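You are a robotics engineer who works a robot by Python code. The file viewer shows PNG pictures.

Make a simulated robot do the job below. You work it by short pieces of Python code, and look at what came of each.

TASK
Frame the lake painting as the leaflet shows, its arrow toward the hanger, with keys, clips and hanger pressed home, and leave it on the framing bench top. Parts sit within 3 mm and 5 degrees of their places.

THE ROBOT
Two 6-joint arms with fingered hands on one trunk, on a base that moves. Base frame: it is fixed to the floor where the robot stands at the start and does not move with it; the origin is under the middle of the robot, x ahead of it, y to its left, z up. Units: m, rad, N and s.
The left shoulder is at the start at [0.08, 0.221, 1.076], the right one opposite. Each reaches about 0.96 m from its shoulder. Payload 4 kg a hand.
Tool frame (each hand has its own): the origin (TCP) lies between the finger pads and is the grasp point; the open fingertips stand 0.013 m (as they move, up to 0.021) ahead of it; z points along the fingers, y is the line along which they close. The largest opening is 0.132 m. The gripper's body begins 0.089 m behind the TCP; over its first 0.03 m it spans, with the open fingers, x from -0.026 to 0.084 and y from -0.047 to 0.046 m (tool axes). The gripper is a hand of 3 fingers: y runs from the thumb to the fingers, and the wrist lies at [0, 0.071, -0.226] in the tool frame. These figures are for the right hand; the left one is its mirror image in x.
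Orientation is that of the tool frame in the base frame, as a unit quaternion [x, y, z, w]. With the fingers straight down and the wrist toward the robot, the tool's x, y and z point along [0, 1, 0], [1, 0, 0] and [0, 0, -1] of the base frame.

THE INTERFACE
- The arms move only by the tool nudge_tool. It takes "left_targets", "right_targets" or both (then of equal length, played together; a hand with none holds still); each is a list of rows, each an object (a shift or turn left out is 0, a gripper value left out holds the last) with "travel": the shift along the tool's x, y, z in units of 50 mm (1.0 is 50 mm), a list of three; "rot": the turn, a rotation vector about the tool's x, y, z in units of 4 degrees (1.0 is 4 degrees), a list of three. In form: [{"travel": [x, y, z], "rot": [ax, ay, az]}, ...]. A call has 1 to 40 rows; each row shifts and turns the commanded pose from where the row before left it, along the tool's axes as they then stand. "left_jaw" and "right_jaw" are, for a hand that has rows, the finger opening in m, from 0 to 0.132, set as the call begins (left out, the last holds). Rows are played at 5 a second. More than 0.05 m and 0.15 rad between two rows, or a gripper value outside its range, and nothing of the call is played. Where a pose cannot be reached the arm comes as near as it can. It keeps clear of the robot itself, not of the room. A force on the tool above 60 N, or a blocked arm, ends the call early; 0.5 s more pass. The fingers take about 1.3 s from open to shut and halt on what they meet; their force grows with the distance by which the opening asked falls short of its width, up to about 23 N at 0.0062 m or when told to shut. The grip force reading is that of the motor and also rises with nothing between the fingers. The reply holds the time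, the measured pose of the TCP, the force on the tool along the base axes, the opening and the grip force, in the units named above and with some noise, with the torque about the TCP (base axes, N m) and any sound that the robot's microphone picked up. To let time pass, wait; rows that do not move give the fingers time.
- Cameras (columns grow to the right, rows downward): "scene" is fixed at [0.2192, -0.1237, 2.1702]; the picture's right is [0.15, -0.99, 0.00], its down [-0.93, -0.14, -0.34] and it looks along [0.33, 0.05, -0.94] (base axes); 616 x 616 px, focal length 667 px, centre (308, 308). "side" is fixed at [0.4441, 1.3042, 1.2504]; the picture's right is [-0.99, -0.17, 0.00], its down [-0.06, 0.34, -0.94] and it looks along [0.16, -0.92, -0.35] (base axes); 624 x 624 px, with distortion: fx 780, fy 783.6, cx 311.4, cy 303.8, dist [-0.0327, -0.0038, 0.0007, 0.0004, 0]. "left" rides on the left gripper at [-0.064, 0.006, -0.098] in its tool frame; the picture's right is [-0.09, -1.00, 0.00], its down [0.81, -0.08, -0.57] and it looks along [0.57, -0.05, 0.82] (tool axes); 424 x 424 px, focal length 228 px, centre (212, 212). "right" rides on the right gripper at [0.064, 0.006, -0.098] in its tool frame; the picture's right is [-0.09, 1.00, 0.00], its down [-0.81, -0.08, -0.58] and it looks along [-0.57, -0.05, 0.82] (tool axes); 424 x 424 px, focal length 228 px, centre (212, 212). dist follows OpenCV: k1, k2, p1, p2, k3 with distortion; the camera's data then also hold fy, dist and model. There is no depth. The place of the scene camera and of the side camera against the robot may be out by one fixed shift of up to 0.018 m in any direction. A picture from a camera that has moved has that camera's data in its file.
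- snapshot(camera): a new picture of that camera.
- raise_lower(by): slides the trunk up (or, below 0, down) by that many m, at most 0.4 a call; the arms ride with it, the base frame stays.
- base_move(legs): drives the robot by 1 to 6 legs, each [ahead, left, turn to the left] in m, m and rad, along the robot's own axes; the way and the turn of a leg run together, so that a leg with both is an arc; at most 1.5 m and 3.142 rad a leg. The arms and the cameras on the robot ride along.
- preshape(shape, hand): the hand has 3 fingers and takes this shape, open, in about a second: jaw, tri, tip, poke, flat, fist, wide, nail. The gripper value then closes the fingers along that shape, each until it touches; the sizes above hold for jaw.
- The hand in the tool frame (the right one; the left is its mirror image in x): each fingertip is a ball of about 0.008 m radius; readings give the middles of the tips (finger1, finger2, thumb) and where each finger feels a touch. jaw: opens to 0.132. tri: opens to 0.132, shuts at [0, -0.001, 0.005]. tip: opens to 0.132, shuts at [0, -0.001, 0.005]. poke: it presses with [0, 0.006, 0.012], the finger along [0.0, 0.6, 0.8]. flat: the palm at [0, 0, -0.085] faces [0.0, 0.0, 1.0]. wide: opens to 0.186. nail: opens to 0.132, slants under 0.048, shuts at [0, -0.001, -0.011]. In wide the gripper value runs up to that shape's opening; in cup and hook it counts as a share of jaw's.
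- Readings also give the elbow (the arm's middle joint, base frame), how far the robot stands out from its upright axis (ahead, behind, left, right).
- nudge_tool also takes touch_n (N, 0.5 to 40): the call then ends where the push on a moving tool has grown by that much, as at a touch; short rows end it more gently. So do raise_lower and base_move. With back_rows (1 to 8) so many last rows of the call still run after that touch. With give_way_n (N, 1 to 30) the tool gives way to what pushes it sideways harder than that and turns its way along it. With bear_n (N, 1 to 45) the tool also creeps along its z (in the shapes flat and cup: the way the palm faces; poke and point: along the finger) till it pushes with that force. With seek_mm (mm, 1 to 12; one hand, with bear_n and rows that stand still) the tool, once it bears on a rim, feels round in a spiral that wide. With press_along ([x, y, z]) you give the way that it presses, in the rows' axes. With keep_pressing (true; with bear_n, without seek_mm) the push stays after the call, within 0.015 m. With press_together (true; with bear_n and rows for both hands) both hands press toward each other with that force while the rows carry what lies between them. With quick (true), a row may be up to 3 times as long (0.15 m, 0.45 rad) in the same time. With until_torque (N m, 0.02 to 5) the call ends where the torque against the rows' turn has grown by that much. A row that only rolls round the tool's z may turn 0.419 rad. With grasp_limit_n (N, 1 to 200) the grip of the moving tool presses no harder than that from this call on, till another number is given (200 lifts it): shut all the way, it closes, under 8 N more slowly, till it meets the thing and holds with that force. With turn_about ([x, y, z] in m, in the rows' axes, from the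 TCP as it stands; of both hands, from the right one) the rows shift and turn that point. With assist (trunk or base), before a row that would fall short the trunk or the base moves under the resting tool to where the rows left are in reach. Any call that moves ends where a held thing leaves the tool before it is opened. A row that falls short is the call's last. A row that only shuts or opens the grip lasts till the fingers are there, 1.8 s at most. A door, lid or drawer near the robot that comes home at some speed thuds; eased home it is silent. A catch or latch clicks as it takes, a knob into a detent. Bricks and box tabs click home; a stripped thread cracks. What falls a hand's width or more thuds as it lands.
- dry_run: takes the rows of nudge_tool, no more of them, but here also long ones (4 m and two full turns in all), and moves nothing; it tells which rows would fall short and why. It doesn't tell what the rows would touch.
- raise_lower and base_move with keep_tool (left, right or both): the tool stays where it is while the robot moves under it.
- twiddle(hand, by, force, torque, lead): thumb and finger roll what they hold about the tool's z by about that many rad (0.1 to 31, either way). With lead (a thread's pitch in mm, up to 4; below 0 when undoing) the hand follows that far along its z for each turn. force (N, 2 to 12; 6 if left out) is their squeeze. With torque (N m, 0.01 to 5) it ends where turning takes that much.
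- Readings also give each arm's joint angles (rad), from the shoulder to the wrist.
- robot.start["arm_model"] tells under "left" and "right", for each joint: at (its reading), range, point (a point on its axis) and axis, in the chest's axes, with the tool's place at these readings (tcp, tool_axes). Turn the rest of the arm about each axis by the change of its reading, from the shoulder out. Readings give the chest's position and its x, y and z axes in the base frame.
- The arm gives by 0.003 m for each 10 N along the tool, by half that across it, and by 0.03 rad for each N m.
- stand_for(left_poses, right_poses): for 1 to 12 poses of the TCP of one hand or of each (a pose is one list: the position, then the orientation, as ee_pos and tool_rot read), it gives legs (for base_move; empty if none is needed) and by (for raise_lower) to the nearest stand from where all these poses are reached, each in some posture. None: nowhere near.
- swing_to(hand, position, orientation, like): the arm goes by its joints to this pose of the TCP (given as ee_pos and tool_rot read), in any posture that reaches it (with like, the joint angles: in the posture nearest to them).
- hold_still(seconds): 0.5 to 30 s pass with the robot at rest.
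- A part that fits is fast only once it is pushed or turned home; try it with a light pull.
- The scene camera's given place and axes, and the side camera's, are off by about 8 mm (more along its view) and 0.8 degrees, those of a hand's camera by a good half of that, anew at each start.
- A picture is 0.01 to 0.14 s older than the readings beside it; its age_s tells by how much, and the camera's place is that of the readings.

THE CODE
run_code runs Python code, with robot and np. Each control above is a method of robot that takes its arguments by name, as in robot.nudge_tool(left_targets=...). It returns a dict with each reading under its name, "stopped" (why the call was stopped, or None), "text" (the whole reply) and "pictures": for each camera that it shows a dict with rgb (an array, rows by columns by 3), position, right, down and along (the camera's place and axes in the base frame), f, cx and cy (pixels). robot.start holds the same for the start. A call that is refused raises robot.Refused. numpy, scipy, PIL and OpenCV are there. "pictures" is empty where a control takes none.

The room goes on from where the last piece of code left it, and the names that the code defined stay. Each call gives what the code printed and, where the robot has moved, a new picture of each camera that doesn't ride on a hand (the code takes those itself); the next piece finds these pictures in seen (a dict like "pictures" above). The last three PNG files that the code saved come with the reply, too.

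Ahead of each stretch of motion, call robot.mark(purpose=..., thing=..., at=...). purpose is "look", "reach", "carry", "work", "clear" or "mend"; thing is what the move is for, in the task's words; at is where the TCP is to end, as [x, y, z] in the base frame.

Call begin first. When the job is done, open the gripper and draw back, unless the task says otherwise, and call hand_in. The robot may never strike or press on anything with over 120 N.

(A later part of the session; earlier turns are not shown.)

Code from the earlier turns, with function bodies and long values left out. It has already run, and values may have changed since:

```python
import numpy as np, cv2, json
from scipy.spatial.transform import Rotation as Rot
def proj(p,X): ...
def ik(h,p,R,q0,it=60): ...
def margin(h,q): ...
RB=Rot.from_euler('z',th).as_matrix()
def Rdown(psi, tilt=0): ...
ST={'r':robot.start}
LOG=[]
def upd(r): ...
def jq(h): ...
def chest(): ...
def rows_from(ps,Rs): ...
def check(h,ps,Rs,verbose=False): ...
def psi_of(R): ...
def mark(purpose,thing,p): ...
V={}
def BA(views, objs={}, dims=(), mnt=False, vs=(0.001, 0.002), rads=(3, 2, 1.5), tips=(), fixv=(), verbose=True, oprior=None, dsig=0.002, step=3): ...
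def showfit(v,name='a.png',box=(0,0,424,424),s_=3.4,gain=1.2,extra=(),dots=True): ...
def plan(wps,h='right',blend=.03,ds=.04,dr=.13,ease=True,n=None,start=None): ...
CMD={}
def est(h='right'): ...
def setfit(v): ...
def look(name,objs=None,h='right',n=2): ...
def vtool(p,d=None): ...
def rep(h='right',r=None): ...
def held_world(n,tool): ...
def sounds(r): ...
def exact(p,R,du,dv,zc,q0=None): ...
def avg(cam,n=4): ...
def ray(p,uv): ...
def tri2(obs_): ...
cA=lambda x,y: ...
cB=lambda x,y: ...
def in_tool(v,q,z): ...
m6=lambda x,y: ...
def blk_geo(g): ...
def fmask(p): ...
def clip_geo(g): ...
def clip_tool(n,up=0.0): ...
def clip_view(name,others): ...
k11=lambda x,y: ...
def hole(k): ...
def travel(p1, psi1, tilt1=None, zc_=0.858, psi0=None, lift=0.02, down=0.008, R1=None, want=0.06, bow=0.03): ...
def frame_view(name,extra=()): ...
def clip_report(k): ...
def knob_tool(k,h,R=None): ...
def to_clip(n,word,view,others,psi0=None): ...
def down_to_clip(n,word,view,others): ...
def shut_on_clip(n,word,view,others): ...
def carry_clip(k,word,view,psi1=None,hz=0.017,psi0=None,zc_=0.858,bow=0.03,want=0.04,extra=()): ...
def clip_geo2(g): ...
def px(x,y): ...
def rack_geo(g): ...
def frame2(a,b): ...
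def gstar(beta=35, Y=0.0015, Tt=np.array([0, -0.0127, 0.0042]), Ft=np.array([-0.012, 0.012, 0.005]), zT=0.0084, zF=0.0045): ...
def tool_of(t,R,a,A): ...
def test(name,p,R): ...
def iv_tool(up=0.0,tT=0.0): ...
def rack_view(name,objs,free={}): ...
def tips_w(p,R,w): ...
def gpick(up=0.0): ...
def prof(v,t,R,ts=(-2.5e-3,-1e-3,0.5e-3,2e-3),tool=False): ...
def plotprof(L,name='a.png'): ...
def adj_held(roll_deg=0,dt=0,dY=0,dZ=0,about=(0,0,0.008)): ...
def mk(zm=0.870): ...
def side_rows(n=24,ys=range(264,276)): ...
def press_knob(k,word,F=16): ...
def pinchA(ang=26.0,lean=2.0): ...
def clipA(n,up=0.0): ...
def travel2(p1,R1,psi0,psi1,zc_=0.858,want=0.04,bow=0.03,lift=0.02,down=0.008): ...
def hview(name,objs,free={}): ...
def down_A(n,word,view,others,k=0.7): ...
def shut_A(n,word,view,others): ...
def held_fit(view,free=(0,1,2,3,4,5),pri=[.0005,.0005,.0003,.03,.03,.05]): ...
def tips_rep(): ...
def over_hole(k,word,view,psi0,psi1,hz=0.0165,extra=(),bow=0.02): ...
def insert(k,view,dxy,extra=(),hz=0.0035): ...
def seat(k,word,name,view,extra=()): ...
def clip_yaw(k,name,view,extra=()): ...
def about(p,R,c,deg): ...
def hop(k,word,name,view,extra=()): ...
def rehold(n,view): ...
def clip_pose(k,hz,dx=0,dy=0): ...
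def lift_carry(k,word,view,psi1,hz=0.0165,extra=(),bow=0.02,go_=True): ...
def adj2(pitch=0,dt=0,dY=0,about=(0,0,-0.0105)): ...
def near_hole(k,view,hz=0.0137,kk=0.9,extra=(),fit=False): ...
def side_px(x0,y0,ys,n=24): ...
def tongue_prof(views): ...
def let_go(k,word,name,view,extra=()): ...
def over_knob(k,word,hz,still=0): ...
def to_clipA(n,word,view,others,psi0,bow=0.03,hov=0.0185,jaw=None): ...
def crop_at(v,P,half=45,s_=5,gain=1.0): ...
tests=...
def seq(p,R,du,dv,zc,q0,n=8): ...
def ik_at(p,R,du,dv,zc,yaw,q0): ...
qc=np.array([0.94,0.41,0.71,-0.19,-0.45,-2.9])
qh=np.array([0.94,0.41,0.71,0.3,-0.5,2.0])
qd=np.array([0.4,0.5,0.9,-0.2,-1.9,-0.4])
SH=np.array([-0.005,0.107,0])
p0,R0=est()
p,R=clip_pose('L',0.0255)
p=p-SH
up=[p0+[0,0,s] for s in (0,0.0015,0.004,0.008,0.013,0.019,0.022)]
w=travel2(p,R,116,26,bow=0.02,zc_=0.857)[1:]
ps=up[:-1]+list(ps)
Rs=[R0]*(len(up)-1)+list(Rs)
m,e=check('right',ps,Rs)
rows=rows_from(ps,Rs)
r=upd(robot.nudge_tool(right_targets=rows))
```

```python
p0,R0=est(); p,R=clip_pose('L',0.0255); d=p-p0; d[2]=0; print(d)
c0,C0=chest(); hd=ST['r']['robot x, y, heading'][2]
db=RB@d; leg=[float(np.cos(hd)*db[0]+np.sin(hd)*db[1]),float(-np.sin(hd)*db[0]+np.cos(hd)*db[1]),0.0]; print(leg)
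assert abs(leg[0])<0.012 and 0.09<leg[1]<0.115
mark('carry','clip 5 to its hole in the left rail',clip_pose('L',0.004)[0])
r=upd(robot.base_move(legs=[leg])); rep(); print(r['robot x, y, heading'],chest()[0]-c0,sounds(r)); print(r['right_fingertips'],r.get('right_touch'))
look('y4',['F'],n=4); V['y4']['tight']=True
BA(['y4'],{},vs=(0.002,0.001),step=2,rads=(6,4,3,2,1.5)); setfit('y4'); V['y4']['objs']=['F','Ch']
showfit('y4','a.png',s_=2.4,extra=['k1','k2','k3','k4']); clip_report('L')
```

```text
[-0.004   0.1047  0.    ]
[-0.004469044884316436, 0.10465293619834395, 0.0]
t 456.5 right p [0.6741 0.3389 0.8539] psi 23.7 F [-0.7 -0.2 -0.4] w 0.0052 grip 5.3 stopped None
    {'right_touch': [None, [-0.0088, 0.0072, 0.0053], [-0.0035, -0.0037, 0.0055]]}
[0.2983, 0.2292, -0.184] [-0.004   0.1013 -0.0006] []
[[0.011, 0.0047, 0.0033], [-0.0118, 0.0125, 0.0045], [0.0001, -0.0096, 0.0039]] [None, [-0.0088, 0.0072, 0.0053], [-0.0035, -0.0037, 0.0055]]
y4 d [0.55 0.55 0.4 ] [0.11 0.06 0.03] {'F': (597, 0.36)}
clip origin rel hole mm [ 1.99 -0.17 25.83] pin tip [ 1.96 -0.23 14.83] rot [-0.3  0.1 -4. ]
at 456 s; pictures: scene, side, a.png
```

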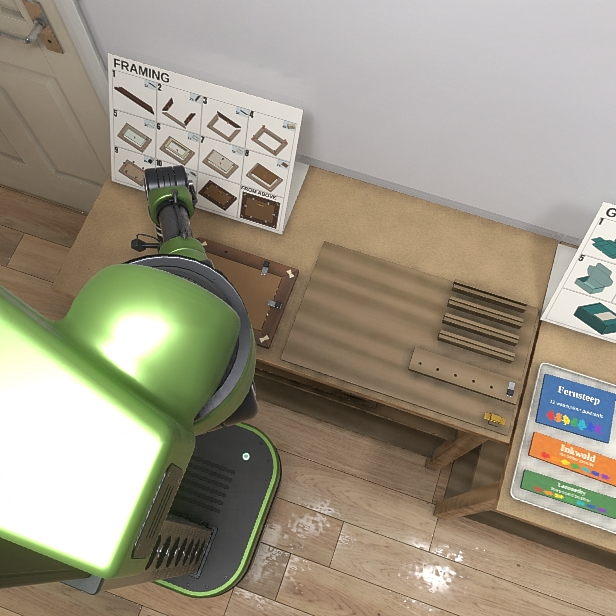

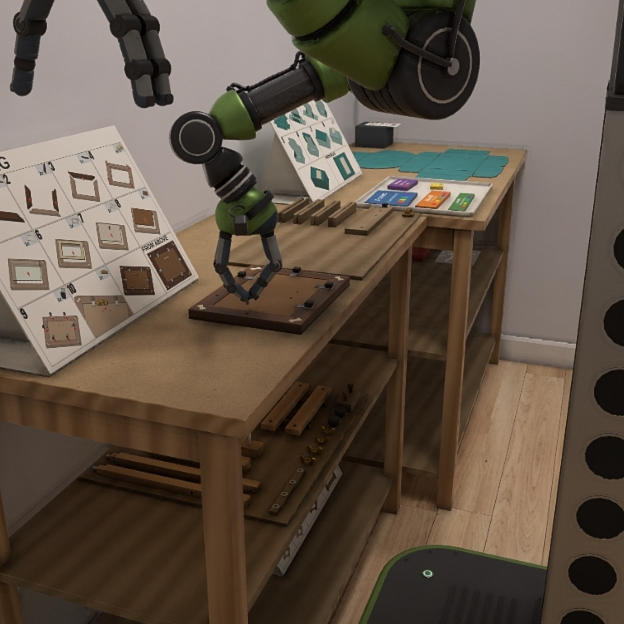

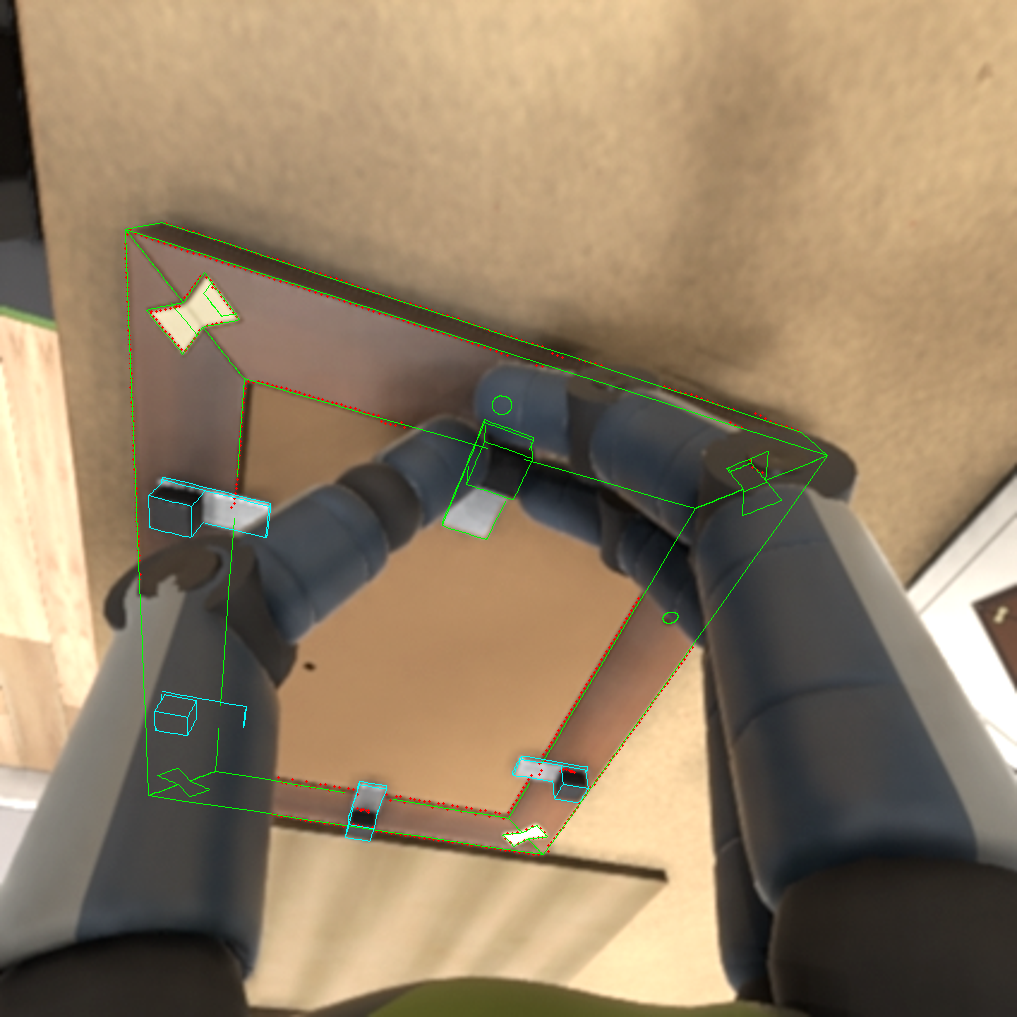

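```python
V['y2']['objs']
tongue_prof(['y2','y3','y4']); tips_rep()
showfit('y4','a.png',box=(170,160,260,250),s_=11,gain=1.6,dots=False)
showfit('y3','b.png',box=(170,160,260,250),s_=11,gain=1.6,dots=False)
```

```text
y2 tongue end, knob far, knob near, tongue side (px, + outward along t / y): [0.28, -0.39, -3.16, 0.19]
y3 tongue end, knob far, knob near, tongue side (px, + outward along t / y): [-0.48, -0.55, -2.66, -0.05]
y4 tongue end, knob far, knob near, tongue side (px, + outward along t / y): [-0.51, -0.43, -2.43, -0.44]
tips [[-16.0, -3.7, 9.7], [0.5, 13.8, 7.7], [0.3, -11.2, 8.4]] touch [None, [0.3, 7.8, 6.9], [0.7, -4.4, 6.7]]
at 456 s; pictures: a.png, b.png
```

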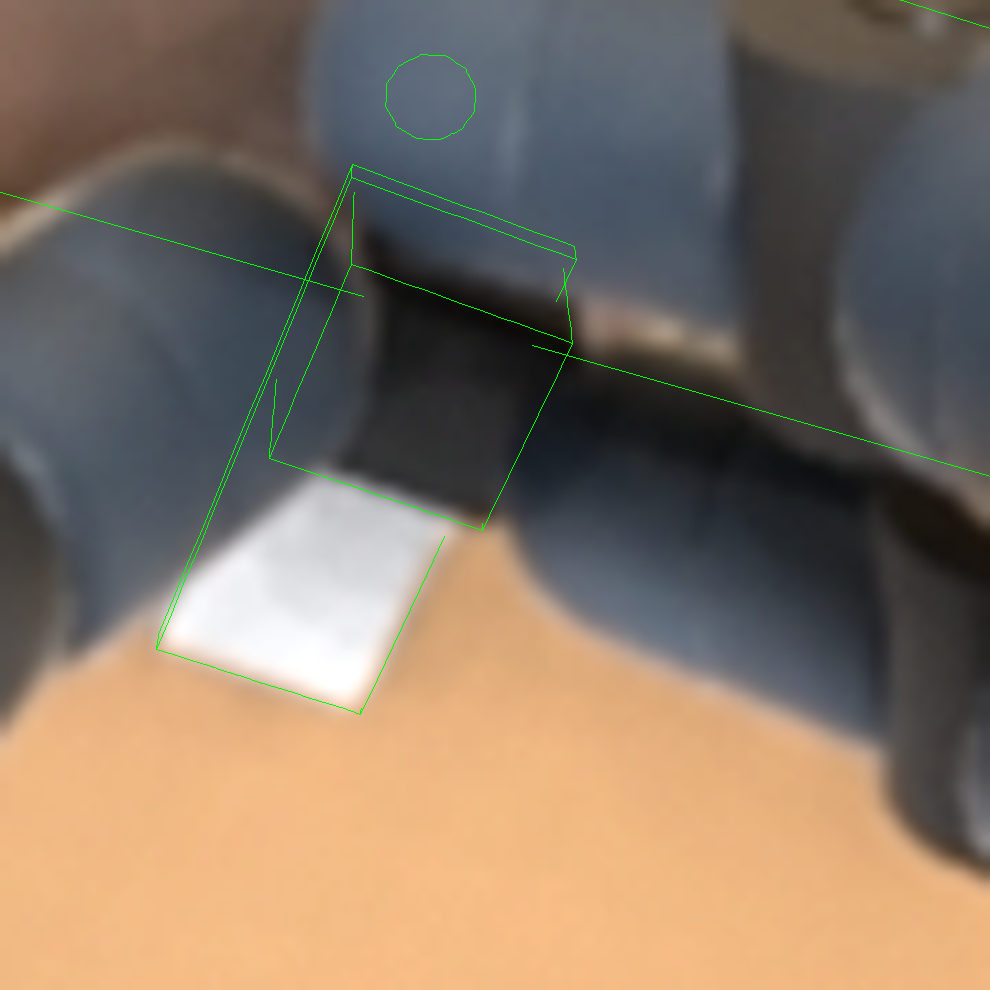

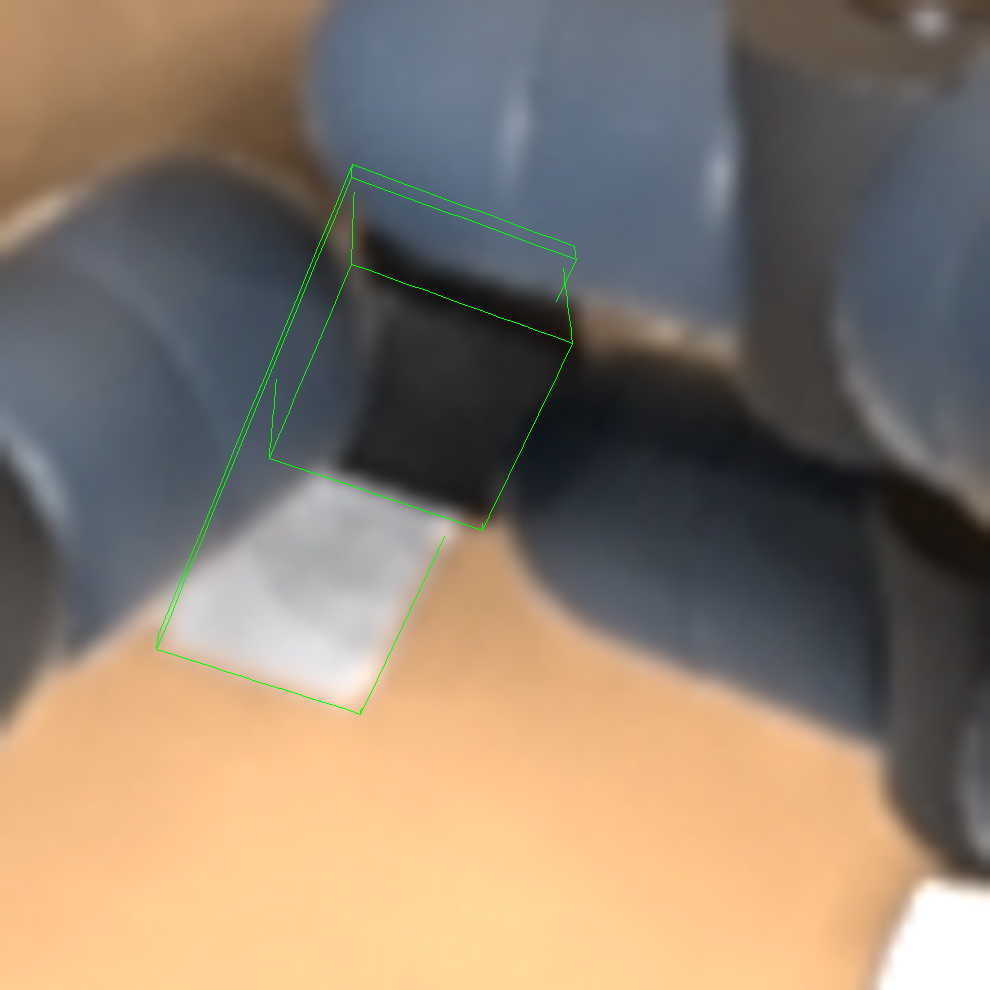

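```python
for grp,k in ((['x%d'%i for i in range(2,11)],'FR'),(['w%d'%i for i in range(2,8)]+['w7b']+['w%d'%i for i in range(8,14)],'NL')):
    for v in grp:
        tp,tR=vtool(V[v]); P,Rh,psi=hole(k); t,Rc=held_world('Ch',(tp,tR))
        print(v,'w %.4f'%V[v]['w'],np.round(Rh.T@(t-P)*1000,2),np.round(np.degrees(Rot.from_matrix(Rh.T@Rc).as_rotvec()),1),end=' ')
        try: tongue_prof([v])
        except Exception as e: print(e)
```

```text
x2 w 0.0101 [101.99 495.59   5.38] [  0.5   0.5 178.3] x2 tongue end, knob far, knob near, tongue side (px, + outward along t / y): [0.52, 0.51, -0.18, -0.55]
x3 w 0.0072 [ 0.72 -1.45 17.44] [ 0.4 -0.7 -0.9] x3 tongue end, knob far, knob near, tongue side (px, + outward along t / y): [-0.45, -0.25, 1.62, -1.18]
x4 w 0.0072 [-0.93 -0.96 13.39] [ 0.5 -1.9 -2. ] x4 tongue end, knob far, knob near, tongue side (px, + outward along t / y): [-0.38, -0.33, 1.62, -1.09]
x5 w 0.0074 [ 0.14 -0.2  11.01] [ 0.6 -1.8 -2.1] x5 tongue end, knob far, knob near, tongue side (px, + outward along t / y): [0.36, 0.38, 2.22, -0.39]
x6 w 0.0074 [-0.58  0.09 11.37] [ 0.6 -1.8 -2.1] x6 tongue end, knob far, knob near, tongue side (px, + outward along t / y): [1.19, 0.34, 2.02, -0.45]
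x7 w 0.0074 [-1.54  0.13 13.25] [ 0.4  0.2 -2.1] x7 tongue end, knob far, knob near, tongue side (px, + outward along t / y): [0.04, 0.06, 1.87, -0.88]
x8 w 0.0073 [-1.23  0.02  3.36] [ 0.4  0.2 -2.1] x8 tongue end, knob far, knob near, tongue side (px, + outward along t / y): [0.45, 0.43, 2.24, -0.93]
x9 w 0.0100 [-0.98 -0.05  3.1 ] [ 0.3  0.2 -2.1] x9 tongue end, knob far, knob near, tongue side (px, + outward along t / y): [0.94, 0.63, 2.51, 1.17]
x10 w 0.0159 [-1.07  0.01  2.87] [ 0.3  0.2 -2.1] x10 tongue end, knob far, knob near, tongue side (px, + outward along t / y): [1.62, 0.91, 2.74, 2.06]
w2 w 0.0074 [  57.45 -555.16    5.23] [-0.1 -1.  -1.2] w2 tongue end, knob far, knob near, tongue side (px, + outward along t / y): [2.02, 2.66, -1.43, 0.15]
w3 w 0.0074 [  57.52 -555.67   26.41] [-0.2 -1.  -1.3] w3 tongue end, knob far, knob near, tongue side (px, + outward along t / y): [1.96, 2.63, -1.19, 0.44]
w4 w 0.0081 [-4.46  1.61 17.17] [ 0.2 -1.2  1.3] w4 tongue end, knob far, knob near, tongue side (px, + outward along t / y): [3.02, 3.48, -3.62, 0.47]
w5 w 0.0080 [-2.86  0.62 12.44] [ 0.  -0.8  1.2] w5 tongue end, knob far, knob near, tongue side (px, + outward along t / y): [2.67, 3.26, -2.83, 0.5]
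w6 w 0.0081 [-2.39 -0.17  2.81] [-0.1 -0.8  1.3] w6 tongue end, knob far, knob near, tongue side (px, + outward along t / y): [3.01, 3.31, -1.67, 0.45]
w7 w 0.0150 [-3.3  18.06 17.63] [-0.1 -0.8  1.3] w7 tongue end, knob far, knob near, tongue side (px, + outward along t / y): [0.78, -2.32, 0.32, -1.14]
w7b w 0.0150 [-3.3  18.06 17.63] [-0.1 -0.8  1.3] w7b tongue end, knob far, knob near, tongue side (px, + outward along t / y): [0.98, -2.33, 0.24, -1.37]
w8 w 0.0150 [-2.8   0.4   3.58] [-0.1 -0.7  1.3] w8 tongue end, knob far, knob near, tongue side (px, + outward along t / y): [3.33, 3.4, -2.31, 1.48]
w9 w 0.0074 [-1.72  0.3   4.02] [-0.1 -0.7  1.3] w9 tongue end, knob far, knob near, tongue side (px, + outward along t / y): [1.74, 2.51, -2.36, -0.19]
w10 w 0.0158 [-1.75  0.8   3.97] [-0.2 -0.6 -4.6] w10 tongue end, knob far, knob near, tongue side (px, + outward along t / y): [1.62, 1.04, -3.57, 3.4]
w11 w 0.0072 [-1.8   0.65  3.9 ] [-0.3 -0.6 -4.6] w11 tongue end, knob far, knob near, tongue side (px, + outward along t / y): [1.82, 1.32, -2.38, 0.7]
w12 w 0.0072 [-1.96  0.9   3.85] [ 0.  -0.7 -7. ] w12 tongue end, knob far, knob near, tongue side (px, + outward along t / y): [1.8, 1.42, -1.81, 0.75]
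w13 w 0.0099 [-1.69  0.67  3.82] [ 0.1 -0.7 -7.1] w13 tongue end, knob far, knob near, tongue side (px, + outward along t / y): [1.55, 1.07, -3.35, 2.64]
at 456 s; pictures: none, as the robot has not moved
```

```python
near_hole('L','y5',extra=['k2','k3','k4'])
tongue_prof(['y5'])
S=avg('side',8)
for k in ['L','FL','FR','NL']:
    print(k,np.ravel(proj(S,hole(k)[0][None])) )
```

```text
check right rows 6 min margins [1.22 1.62 0.52 2.68 0.19 2.82] ik err 0.0000 max dq 0.03 end q [-0.64  0.52  0.56  0.18 -1.74  0.18]
t 458.8 right p [0.6712 0.3424 0.8415] psi 23.8 F [-0.1 -0.2 -0.1] w 0.0052 grip 4.6 stopped None
    {'right_touch': [None, [-0.0094, 0.0065, 0.005], [-0.0043, -0.0035, 0.005]]}
   cam [0.6716 0.3419 0.8418] err mm [-1.1  0.3  0.1] deg [-0.03  0.33  0.08]
y5 d [-0.3   0.37 -0.12] [0.03 0.03 0.07] {'F': (582, 0.23)}
clip origin rel hole mm [-0.36 -0.84 13.58] pin tip [-0.37 -0.88  2.58] rot [-0.2  0.  -3.9]
tips [[-16.0, -3.7, 9.7], [0.5, 13.8, 7.7], [0.3, -11.2, 8.4]] touch [None, [1.1, 7.4, 7.1], [1.3, -3.8, 7.2]]
y5 tongue end, knob far, knob near, tongue side (px, + outward along t / y): [-0.45, -0.43, -2.58, -0.28]
L [251.9507 313.8005]
FL [221.6722 295.966 ]
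FR [246.2426 278.2953]
NL [313.1674 307.8729]
at 459 s; pictures: scene, side, a.png
```

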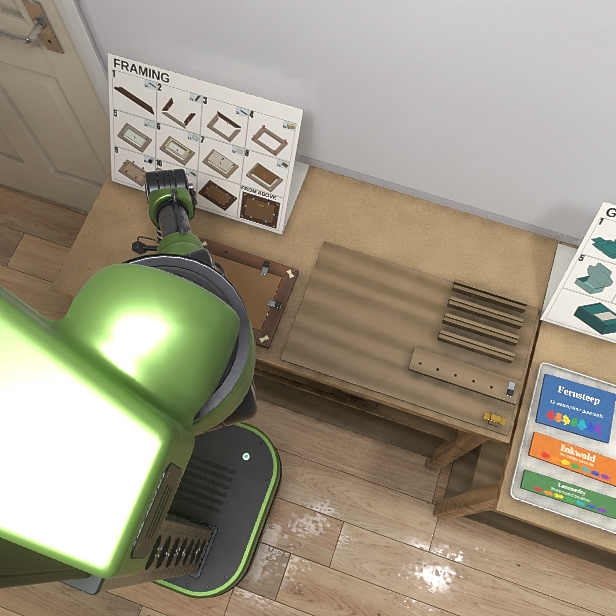

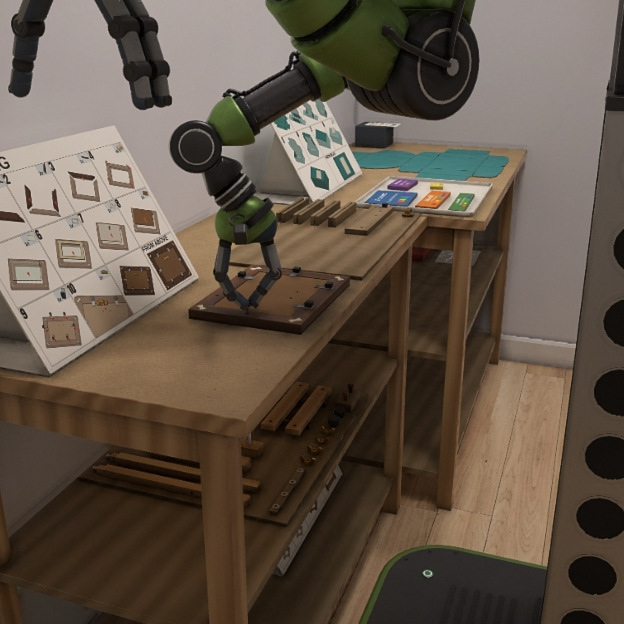

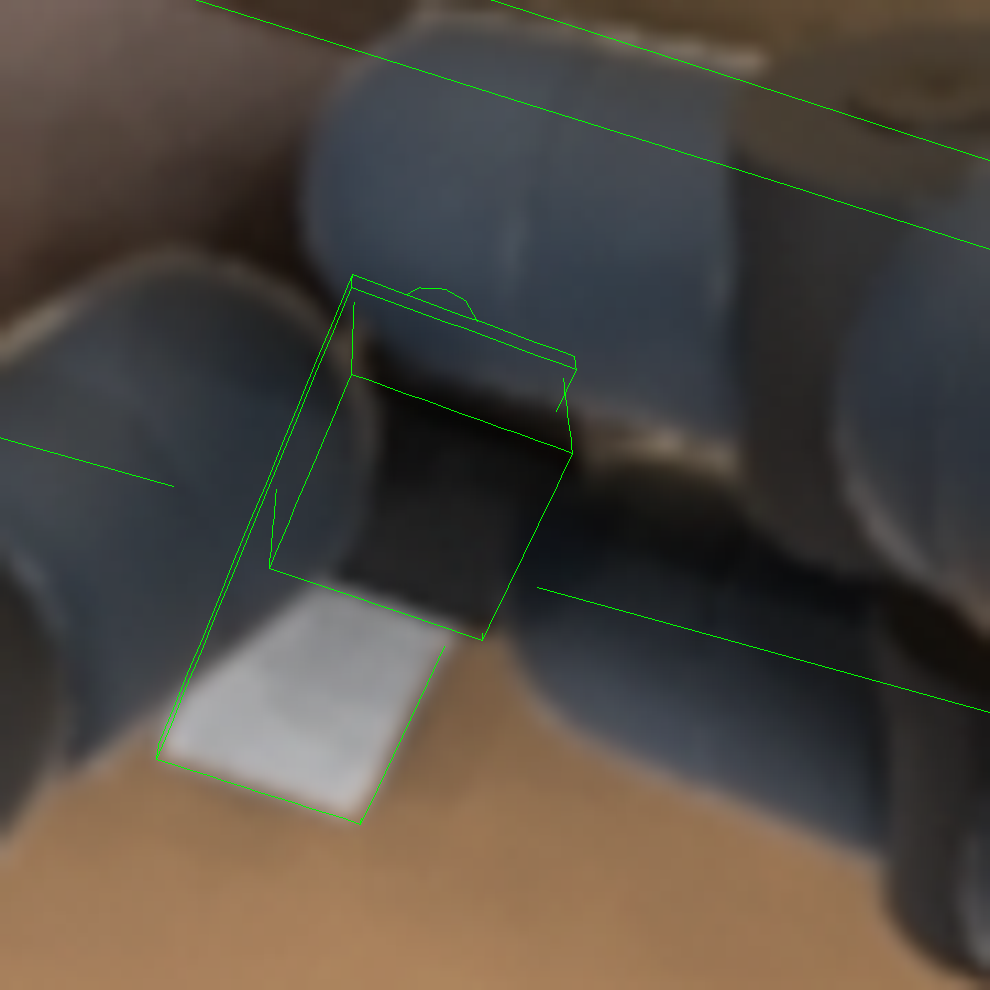

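```python
side_px(248,313,range(302,320),n=24)
```

```text
col [242 243 244 245 246 247 248 249 250 251 252 253 254]
302 [35 37 37 39 38 36 34 18 14 22 24 26 27]
303 [32 33 34 34 34 34 32 17 10 20 22 25 26]
304 [30 31 32 32 32 31 26 16 17 18 20 23 23]
305 [28 30 29 29 29 29 18 13 33 21 19 21 21]
306 [29 29 28 28 28 26 17 32 51 47 44 44 28]
307 [29 29 28 30 38 34 36 45 53 62 61 61 29]
308 [20 29 32 33 24 26 35 44 46 54 53 55 49]
309 [30 24 25 32 20 20 33 43 43 43 43 46 44]
310 [43 42 41 37 24 25 34 39 40 41 42 44 42]
311 [40 39 41 36 23 24 32 32 33 36 37 39 38]
312 [39 38 39 36 26 23 29 29 29 33 33 34 34]
313 [38 37 34 17  7  9 18 25 31 33 34 33 33]
314 [36 35 35 29 26 33 28 26 30 32 32 32 33]
315 [35 35 35 32 30 30 29 31 31 32 32 32 32]
316 [27 28 31 30 30 32 32 31 31 31 30 31 31]
317 [20 20 20 20 20 21 23 23 27 30 30 32 32]
318 [18 18 18 18 19 19 20 20 20 20 19 20 23]
319 [17 17 17 18 18 18 19 19 19 19 19 19 20]
at 459 s; pictures: c.png
```

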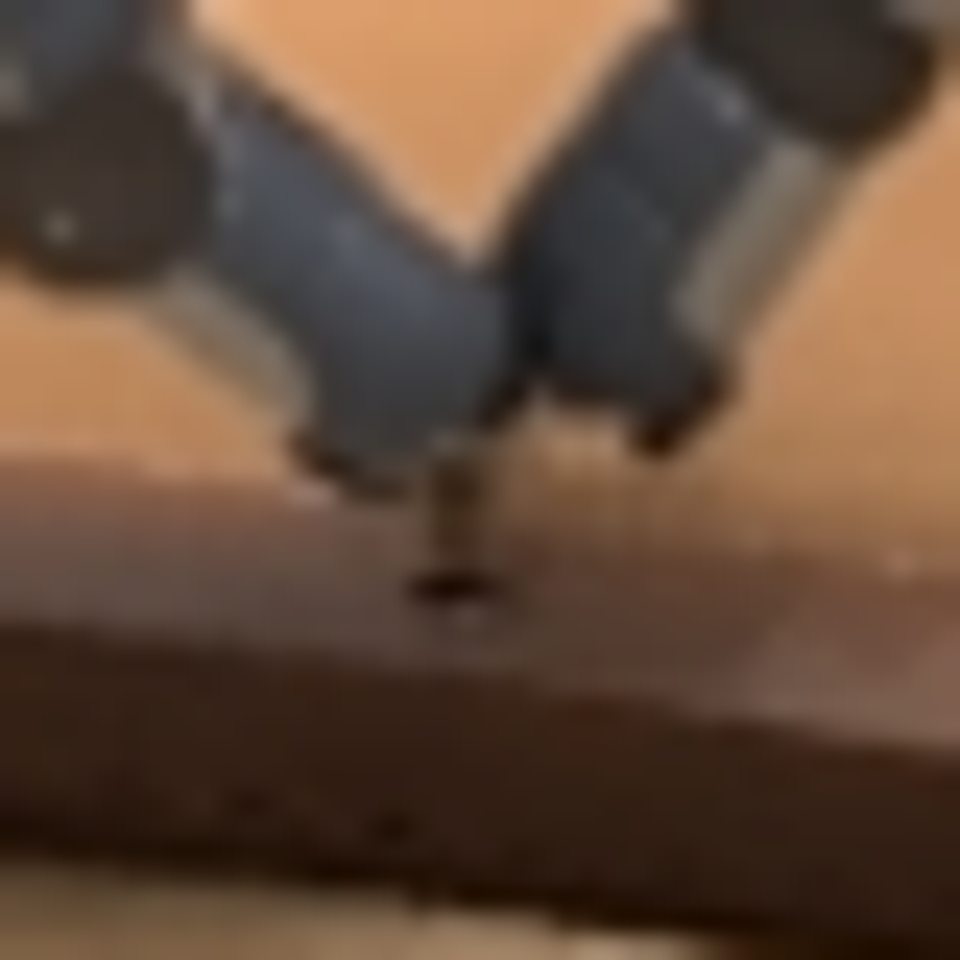

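```python
insert('L','y6',(0.75,-0.45),extra=['k2','k3','k4']); tongue_prof(['y6'])
```

```text
t 461.0 right p [0.6736 0.3413 0.8384] psi 23.8 F [ 0.4 -0.   1.6] w 0.0053 grip 5.1 stopped stopped in row 8 (right hand): the force on the tool changed by as much as was asked; the commanded pose now lies on the row's line, as far along as the tool got
    {'right_touch': [None, [-0.0095, 0.0062, 0.0047], [-0.0036, -0.0041, 0.0042]], 'stopped in row 8 (right hand)': "the force on the tool changed by as much as was asked; the commanded pose now lies on the row's line, as far along as the tool got"}
[]
y6 d [0.42 0.46 0.29] [0.05 0.01 0.08] {'F': (591, 0.24)}
clip origin rel hole mm [ 0.16  0.42 10.94] pin tip [ 0.17  0.36 -0.06] rot [-0.3 -0.1 -3.9]
tips [[-16.0, -3.7, 9.7], [0.5, 13.8, 7.7], [0.8, -11.2, 9.4]] touch [None, [1.4, 7.2, 7.4], [1.0, -4.7, 8.0]]
y6 tongue end, knob far, knob near, tongue side (px, + outward along t / y): [0.58, 0.1, -1.69, 0.36]
at 461 s; pictures: scene, side, a.png
```

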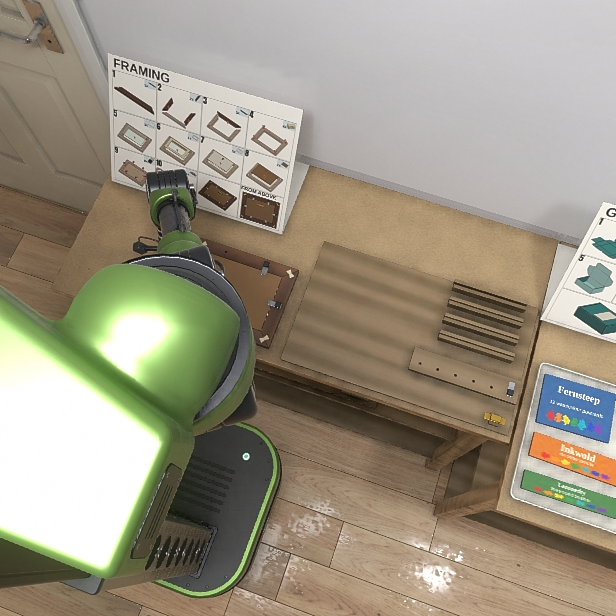

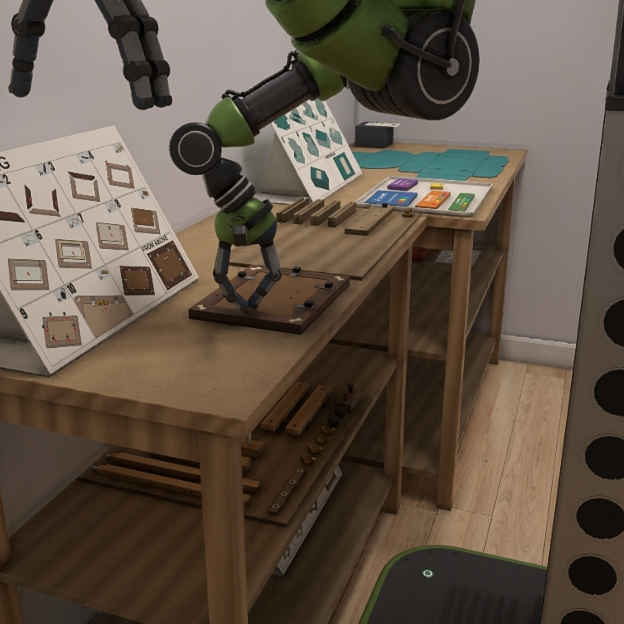

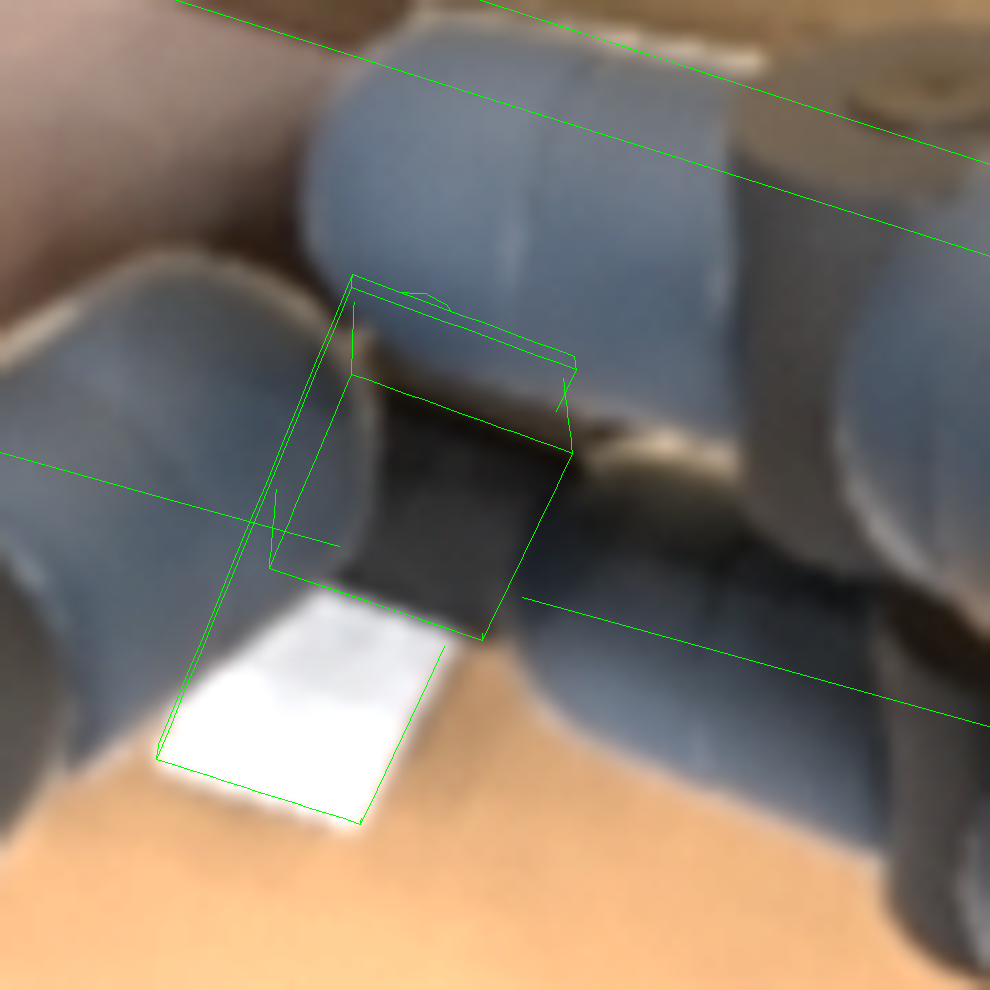

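```python
side_px(248,313,range(306,317),n=32); print(ST['r']['right_torque'],ST['r']['right_wrist_force'])
```

```text
col [242 243 244 245 246 247 248 249 250 251 252 253 254]
306 [32 32 32 32 31 29 20 29 18 16 17 19 20]
307 [31 31 30 29 28 25 32 26 26 26 22 18 16]
308 [31 30 29 27 31 34 36 34 35 37 37 27 11]
309 [29 27 27 26 31 35 37 34 33 33 34 31 21]
310 [26 21 25 20 16 24 34 32 34 30 34 36 33]
311 [33 30 36 23 18 23 29 26 29 30 33 36 34]
312 [33 32 34 21 17 21 24 22 26 29 29 30 32]
313 [35 32 29 12 17 18 15 21 27 30 30 30 31]
314 [33 32 30 24 23 30 24 25 29 28 29 30 30]
315 [32 31 31 28 27 25 24 27 29 29 29 29 29]
316 [24 23 26 28 27 26 25 28 29 29 29 29 29]
[0.01, -0.02, 0.01] [0.4, -0.1, 1.6]
at 461 s; pictures: c.png
```

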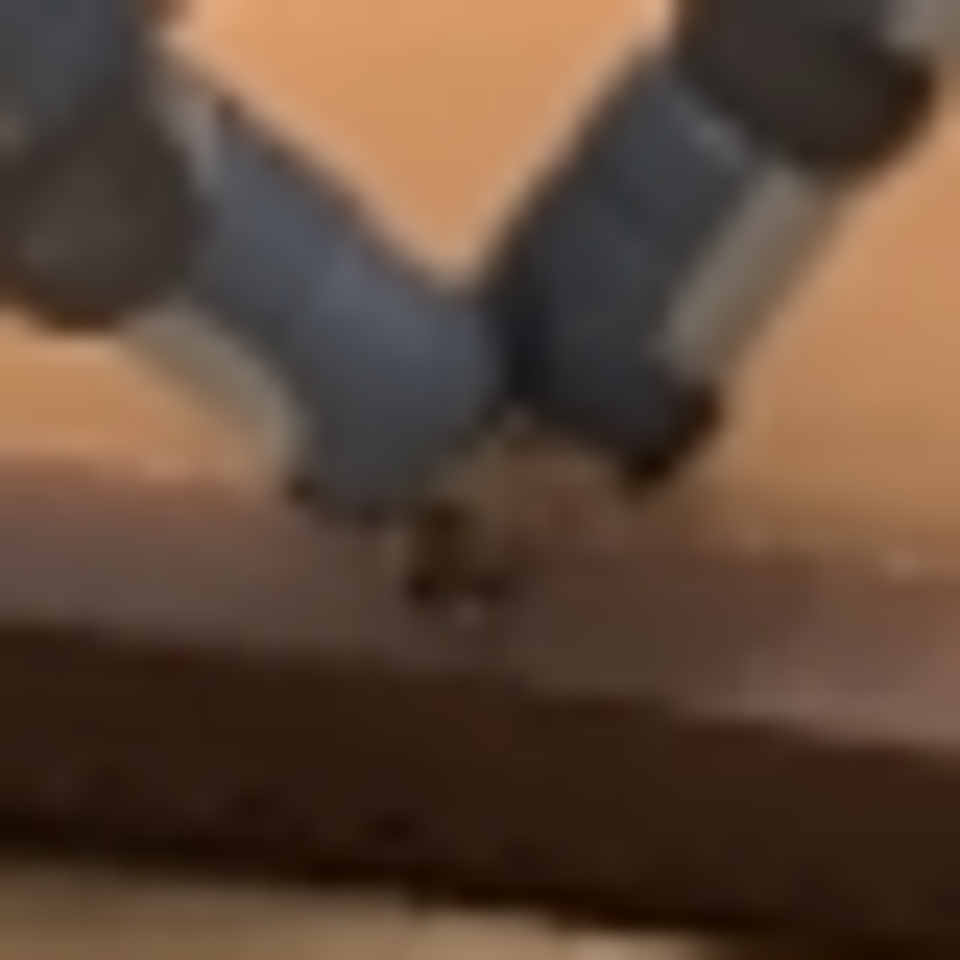

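```python
p0,R0=est(); mm=0.001
ps=[p0,p0+np.array([-0.3,0.03,0.2])*mm,p0+np.array([-0.6,0.06,0.2])*mm,p0+np.array([-0.85,0.1,0.1])*mm,p0+np.array([-0.85,0.1,-0.1])*mm]
for z in (0.6,1.3,2.2,3.2,4.6,6.0,7.4): ps.append(p0+np.array([-0.8,0.1,-z])*mm)
mark('carry','clip 5 into its hole in the left rail',ps[-1])
r=upd(robot.nudge_tool(right_targets=rows_from(ps,[R0]*len(ps))+[{'travel':[0,0,0],'rot':[0,0,0]}],touch_n=1.6))
if not r['stopped']: CMD[('right',len(LOG))]=(ps[-1],R0)
rep(); print(sounds(r))
frame_view('y7',['Ch','k2','k3','k4']); clip_report('L'); tips_rep(); tongue_prof(['y7'])
showfit('y7','a.png',box=(170,150,260,240),s_=11,gain=1.3,dots=False)
```

```text
t 463.0 right p [0.6731 0.3412 0.8384] psi 23.8 F [0.5 0.4 1.1] w 0.0057 grip 5.3 stopped stopped in row 7 (right hand): the force on the tool changed by as much as was asked; the commanded pose now lies on the row's line, as far along as the tool got
    {'right_touch': [None, [-0.0099, 0.0071, 0.006], [-0.0039, -0.0039, 0.0033]], 'stopped in row 7 (right hand)': "the force on the tool changed by as much as was asked; the commanded pose now lies on the row's line, as far along as the tool got"}
[]
y7 d [0.34 0.49 0.31] [0.06 0.01 0.08] {'F': (586, 0.23)}
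clip origin rel hole mm [ 0.32 -0.12 10.9 ] pin tip [ 0.33 -0.18 -0.1 ] rot [-0.3 -0.  -3.9]
tips [[-16.0, -3.7, 9.7], [0.5, 13.8, 7.7], [0.8, -11.2, 9.4]] touch [None, [1.3, 8.2, 6.1], [1.2, -4.3, 8.9]]
y7 tongue end, knob far, knob near, tongue side (px, + outward along t / y): [0.22, 0.13, -2.41, 0.33]
at 463 s; pictures: scene, side, a.png
```

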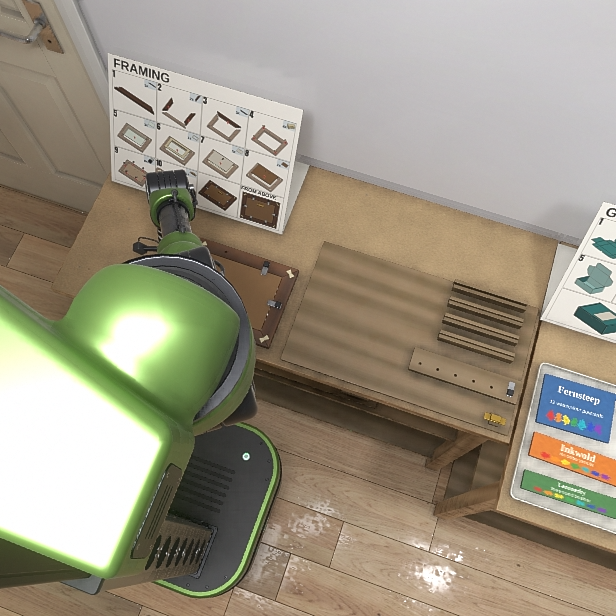

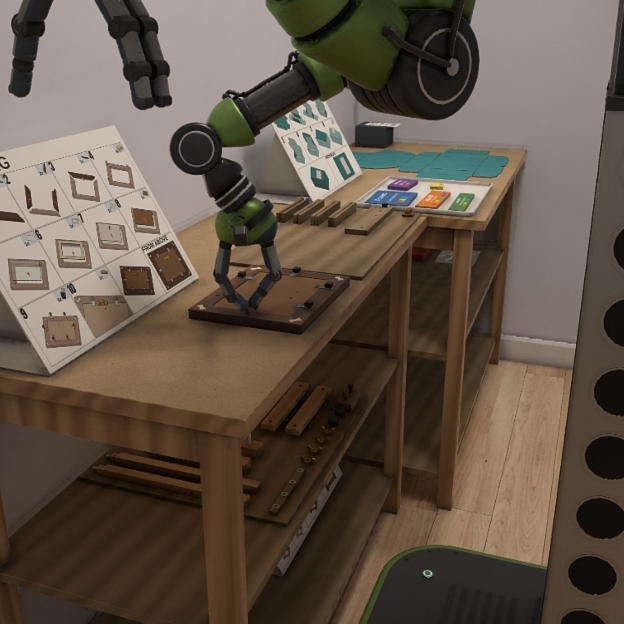

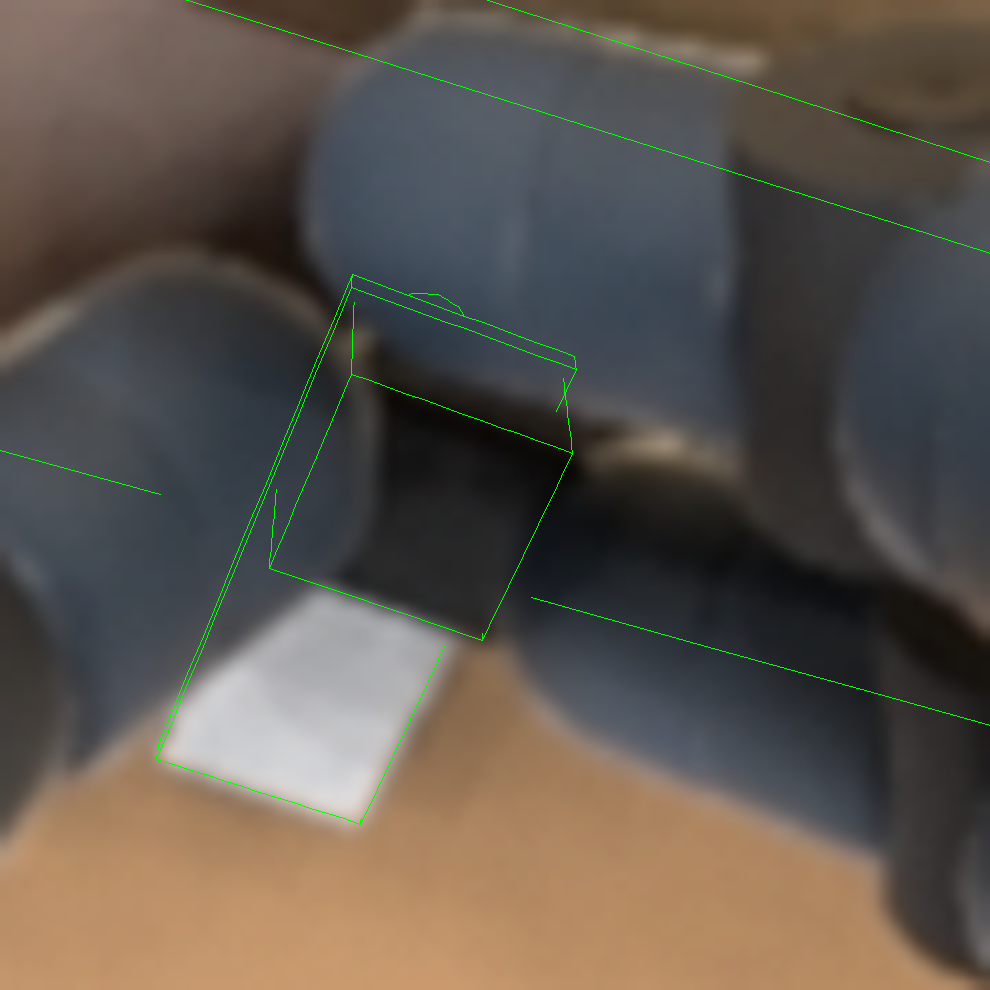

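```python
p0,R0=est()
ps=[p0,p0+np.array([0,0,1.0])*mm,p0+np.array([-0.1,0.4,2.0])*mm,p0+np.array([-0.3,1.1,2.0])*mm]
mark('mend','clip 5 off the rim of its hole',ps[-1])
r=upd(robot.nudge_tool(right_targets=rows_from(ps,[R0]*len(ps))+[{'travel':[0,0,0],'rot':[0,0,0]}]*2))
CMD[('right',len(LOG))]=(ps[-1],R0); rep()
frame_view('y8',['Ch','k2','k3','k4']); clip_report('L'); tips_rep(); tongue_prof(['y8'])
side_px(248,313,range(306,317),n=32)
```

```text
t 464.1 right p [0.6727 0.3426 0.8403] psi 23.7 F [-0.3  0.3  0. ] w 0.0054 grip 4.8 stopped None
    {'right_touch': [None, [-0.0098, 0.0068, 0.0045], [-0.0043, -0.0034, 0.004]]}
y8 d [-0.49  0.45  0.42] [0.04 0.01 0.05] {'F': (578, 0.24)}
clip origin rel hole mm [-1.12 -1.54 13.17] pin tip [-1.12 -1.6   2.17] rot [-0.3 -0.  -3.9]
tips [[-16.0, -3.7, 9.7], [0.5, 13.8, 7.7], [0.8, -11.2, 9.4]] touch [None, [1.4, 7.9, 7.6], [1.3, -3.7, 8.2]]
y8 tongue end, knob far, knob near, tongue side (px, + outward along t / y): [-0.17, -0.36, -2.64, -0.22]
col [242 243 244 245 246 247 248 249 250 251 252 253 254]
306 [29 29 29 29 29 29 22 20 43 27 30 25 19]
307 [29 29 29 29 29 26 30 30 43 47 49 46 28]
308 [25 30 29 31 26 18 25 42 44 44 45 47 43]
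309 [30 25 21 31 14  5  9 34 42 42 41 44 44]
310 [44 38 32 46 18  7  9 32 40 39 41 45 42]
311 [43 41 40 44 21  8 11 27 32 33 36 39 39]
312 [41 40 38 39 25  7 13 26 28 29 32 33 35]
313 [39 39 35 18  7  8 11 22 29 29 32 33 33]
314 [36 35 34 29 24 32 25 23 27 28 30 31 31]
315 [35 34 33 33 30 29 25 26 29 29 29 31 31]
316 [27 27 29 29 29 29 29 28 28 28 28 29 29]
at 464 s; pictures: scene, side, c.png
```

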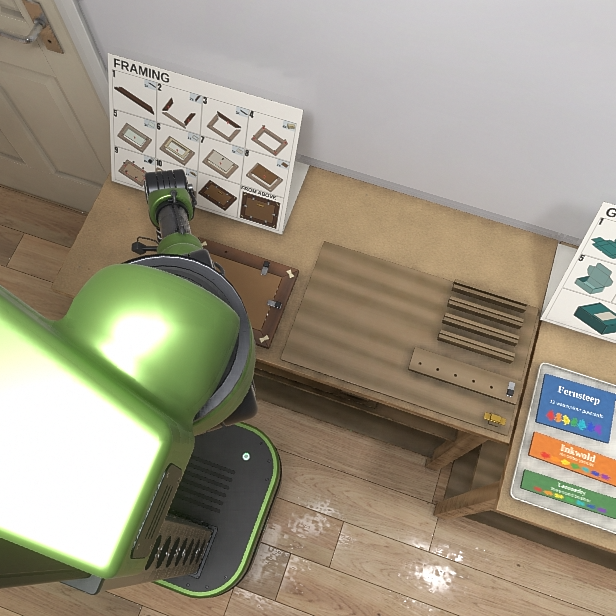

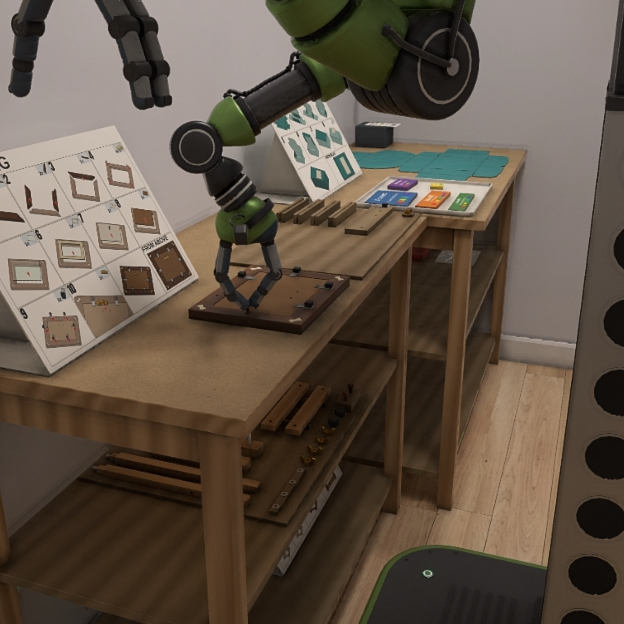

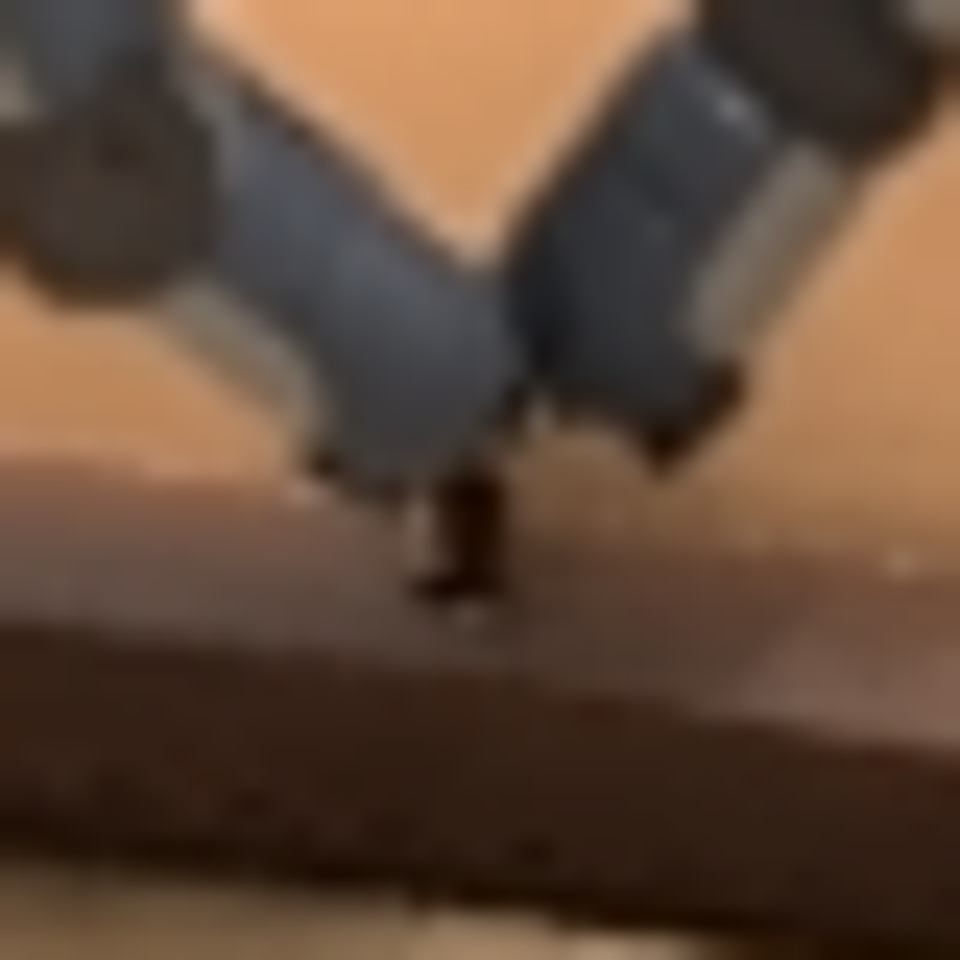

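```python
mark('carry','clip 5 into its hole in the left rail',clip_pose('L',0.0035)[0])
insert('L','y9',(1.25,-0.2),extra=['k2','k3','k4']); tongue_prof(['y9'])
```

```text
t 466.7 right p [0.6748 0.342  0.8314] psi 23.8 F [-0.1 -0.8  0.7] w 0.0054 grip 5.2 stopped None
    {'right_touch': [None, [-0.0088, 0.0081, 0.0051], [-0.0043, -0.004, 0.004]]}
[]
y9 d [ 0.36 -0.12  0.05] [0.04 0.02 0.04] {'F': (611, 0.27)}
clip origin rel hole mm [-0.62  0.22  3.6 ] pin tip [-0.62  0.16 -7.4 ] rot [-0.3 -0.  -3.9]
tips [[-16.0, -3.7, 9.7], [0.5, 13.8, 7.7], [0.8, -11.2, 9.4]] touch [None, [-0.1, 8.6, 7.1], [1.6, -4.2, 8.2]]
y9 tongue end, knob far, knob near, tongue side (px, + outward along t / y): [-0.34, -0.27, -1.7, -0.69]
at 467 s; pictures: scene, side, a.png
```

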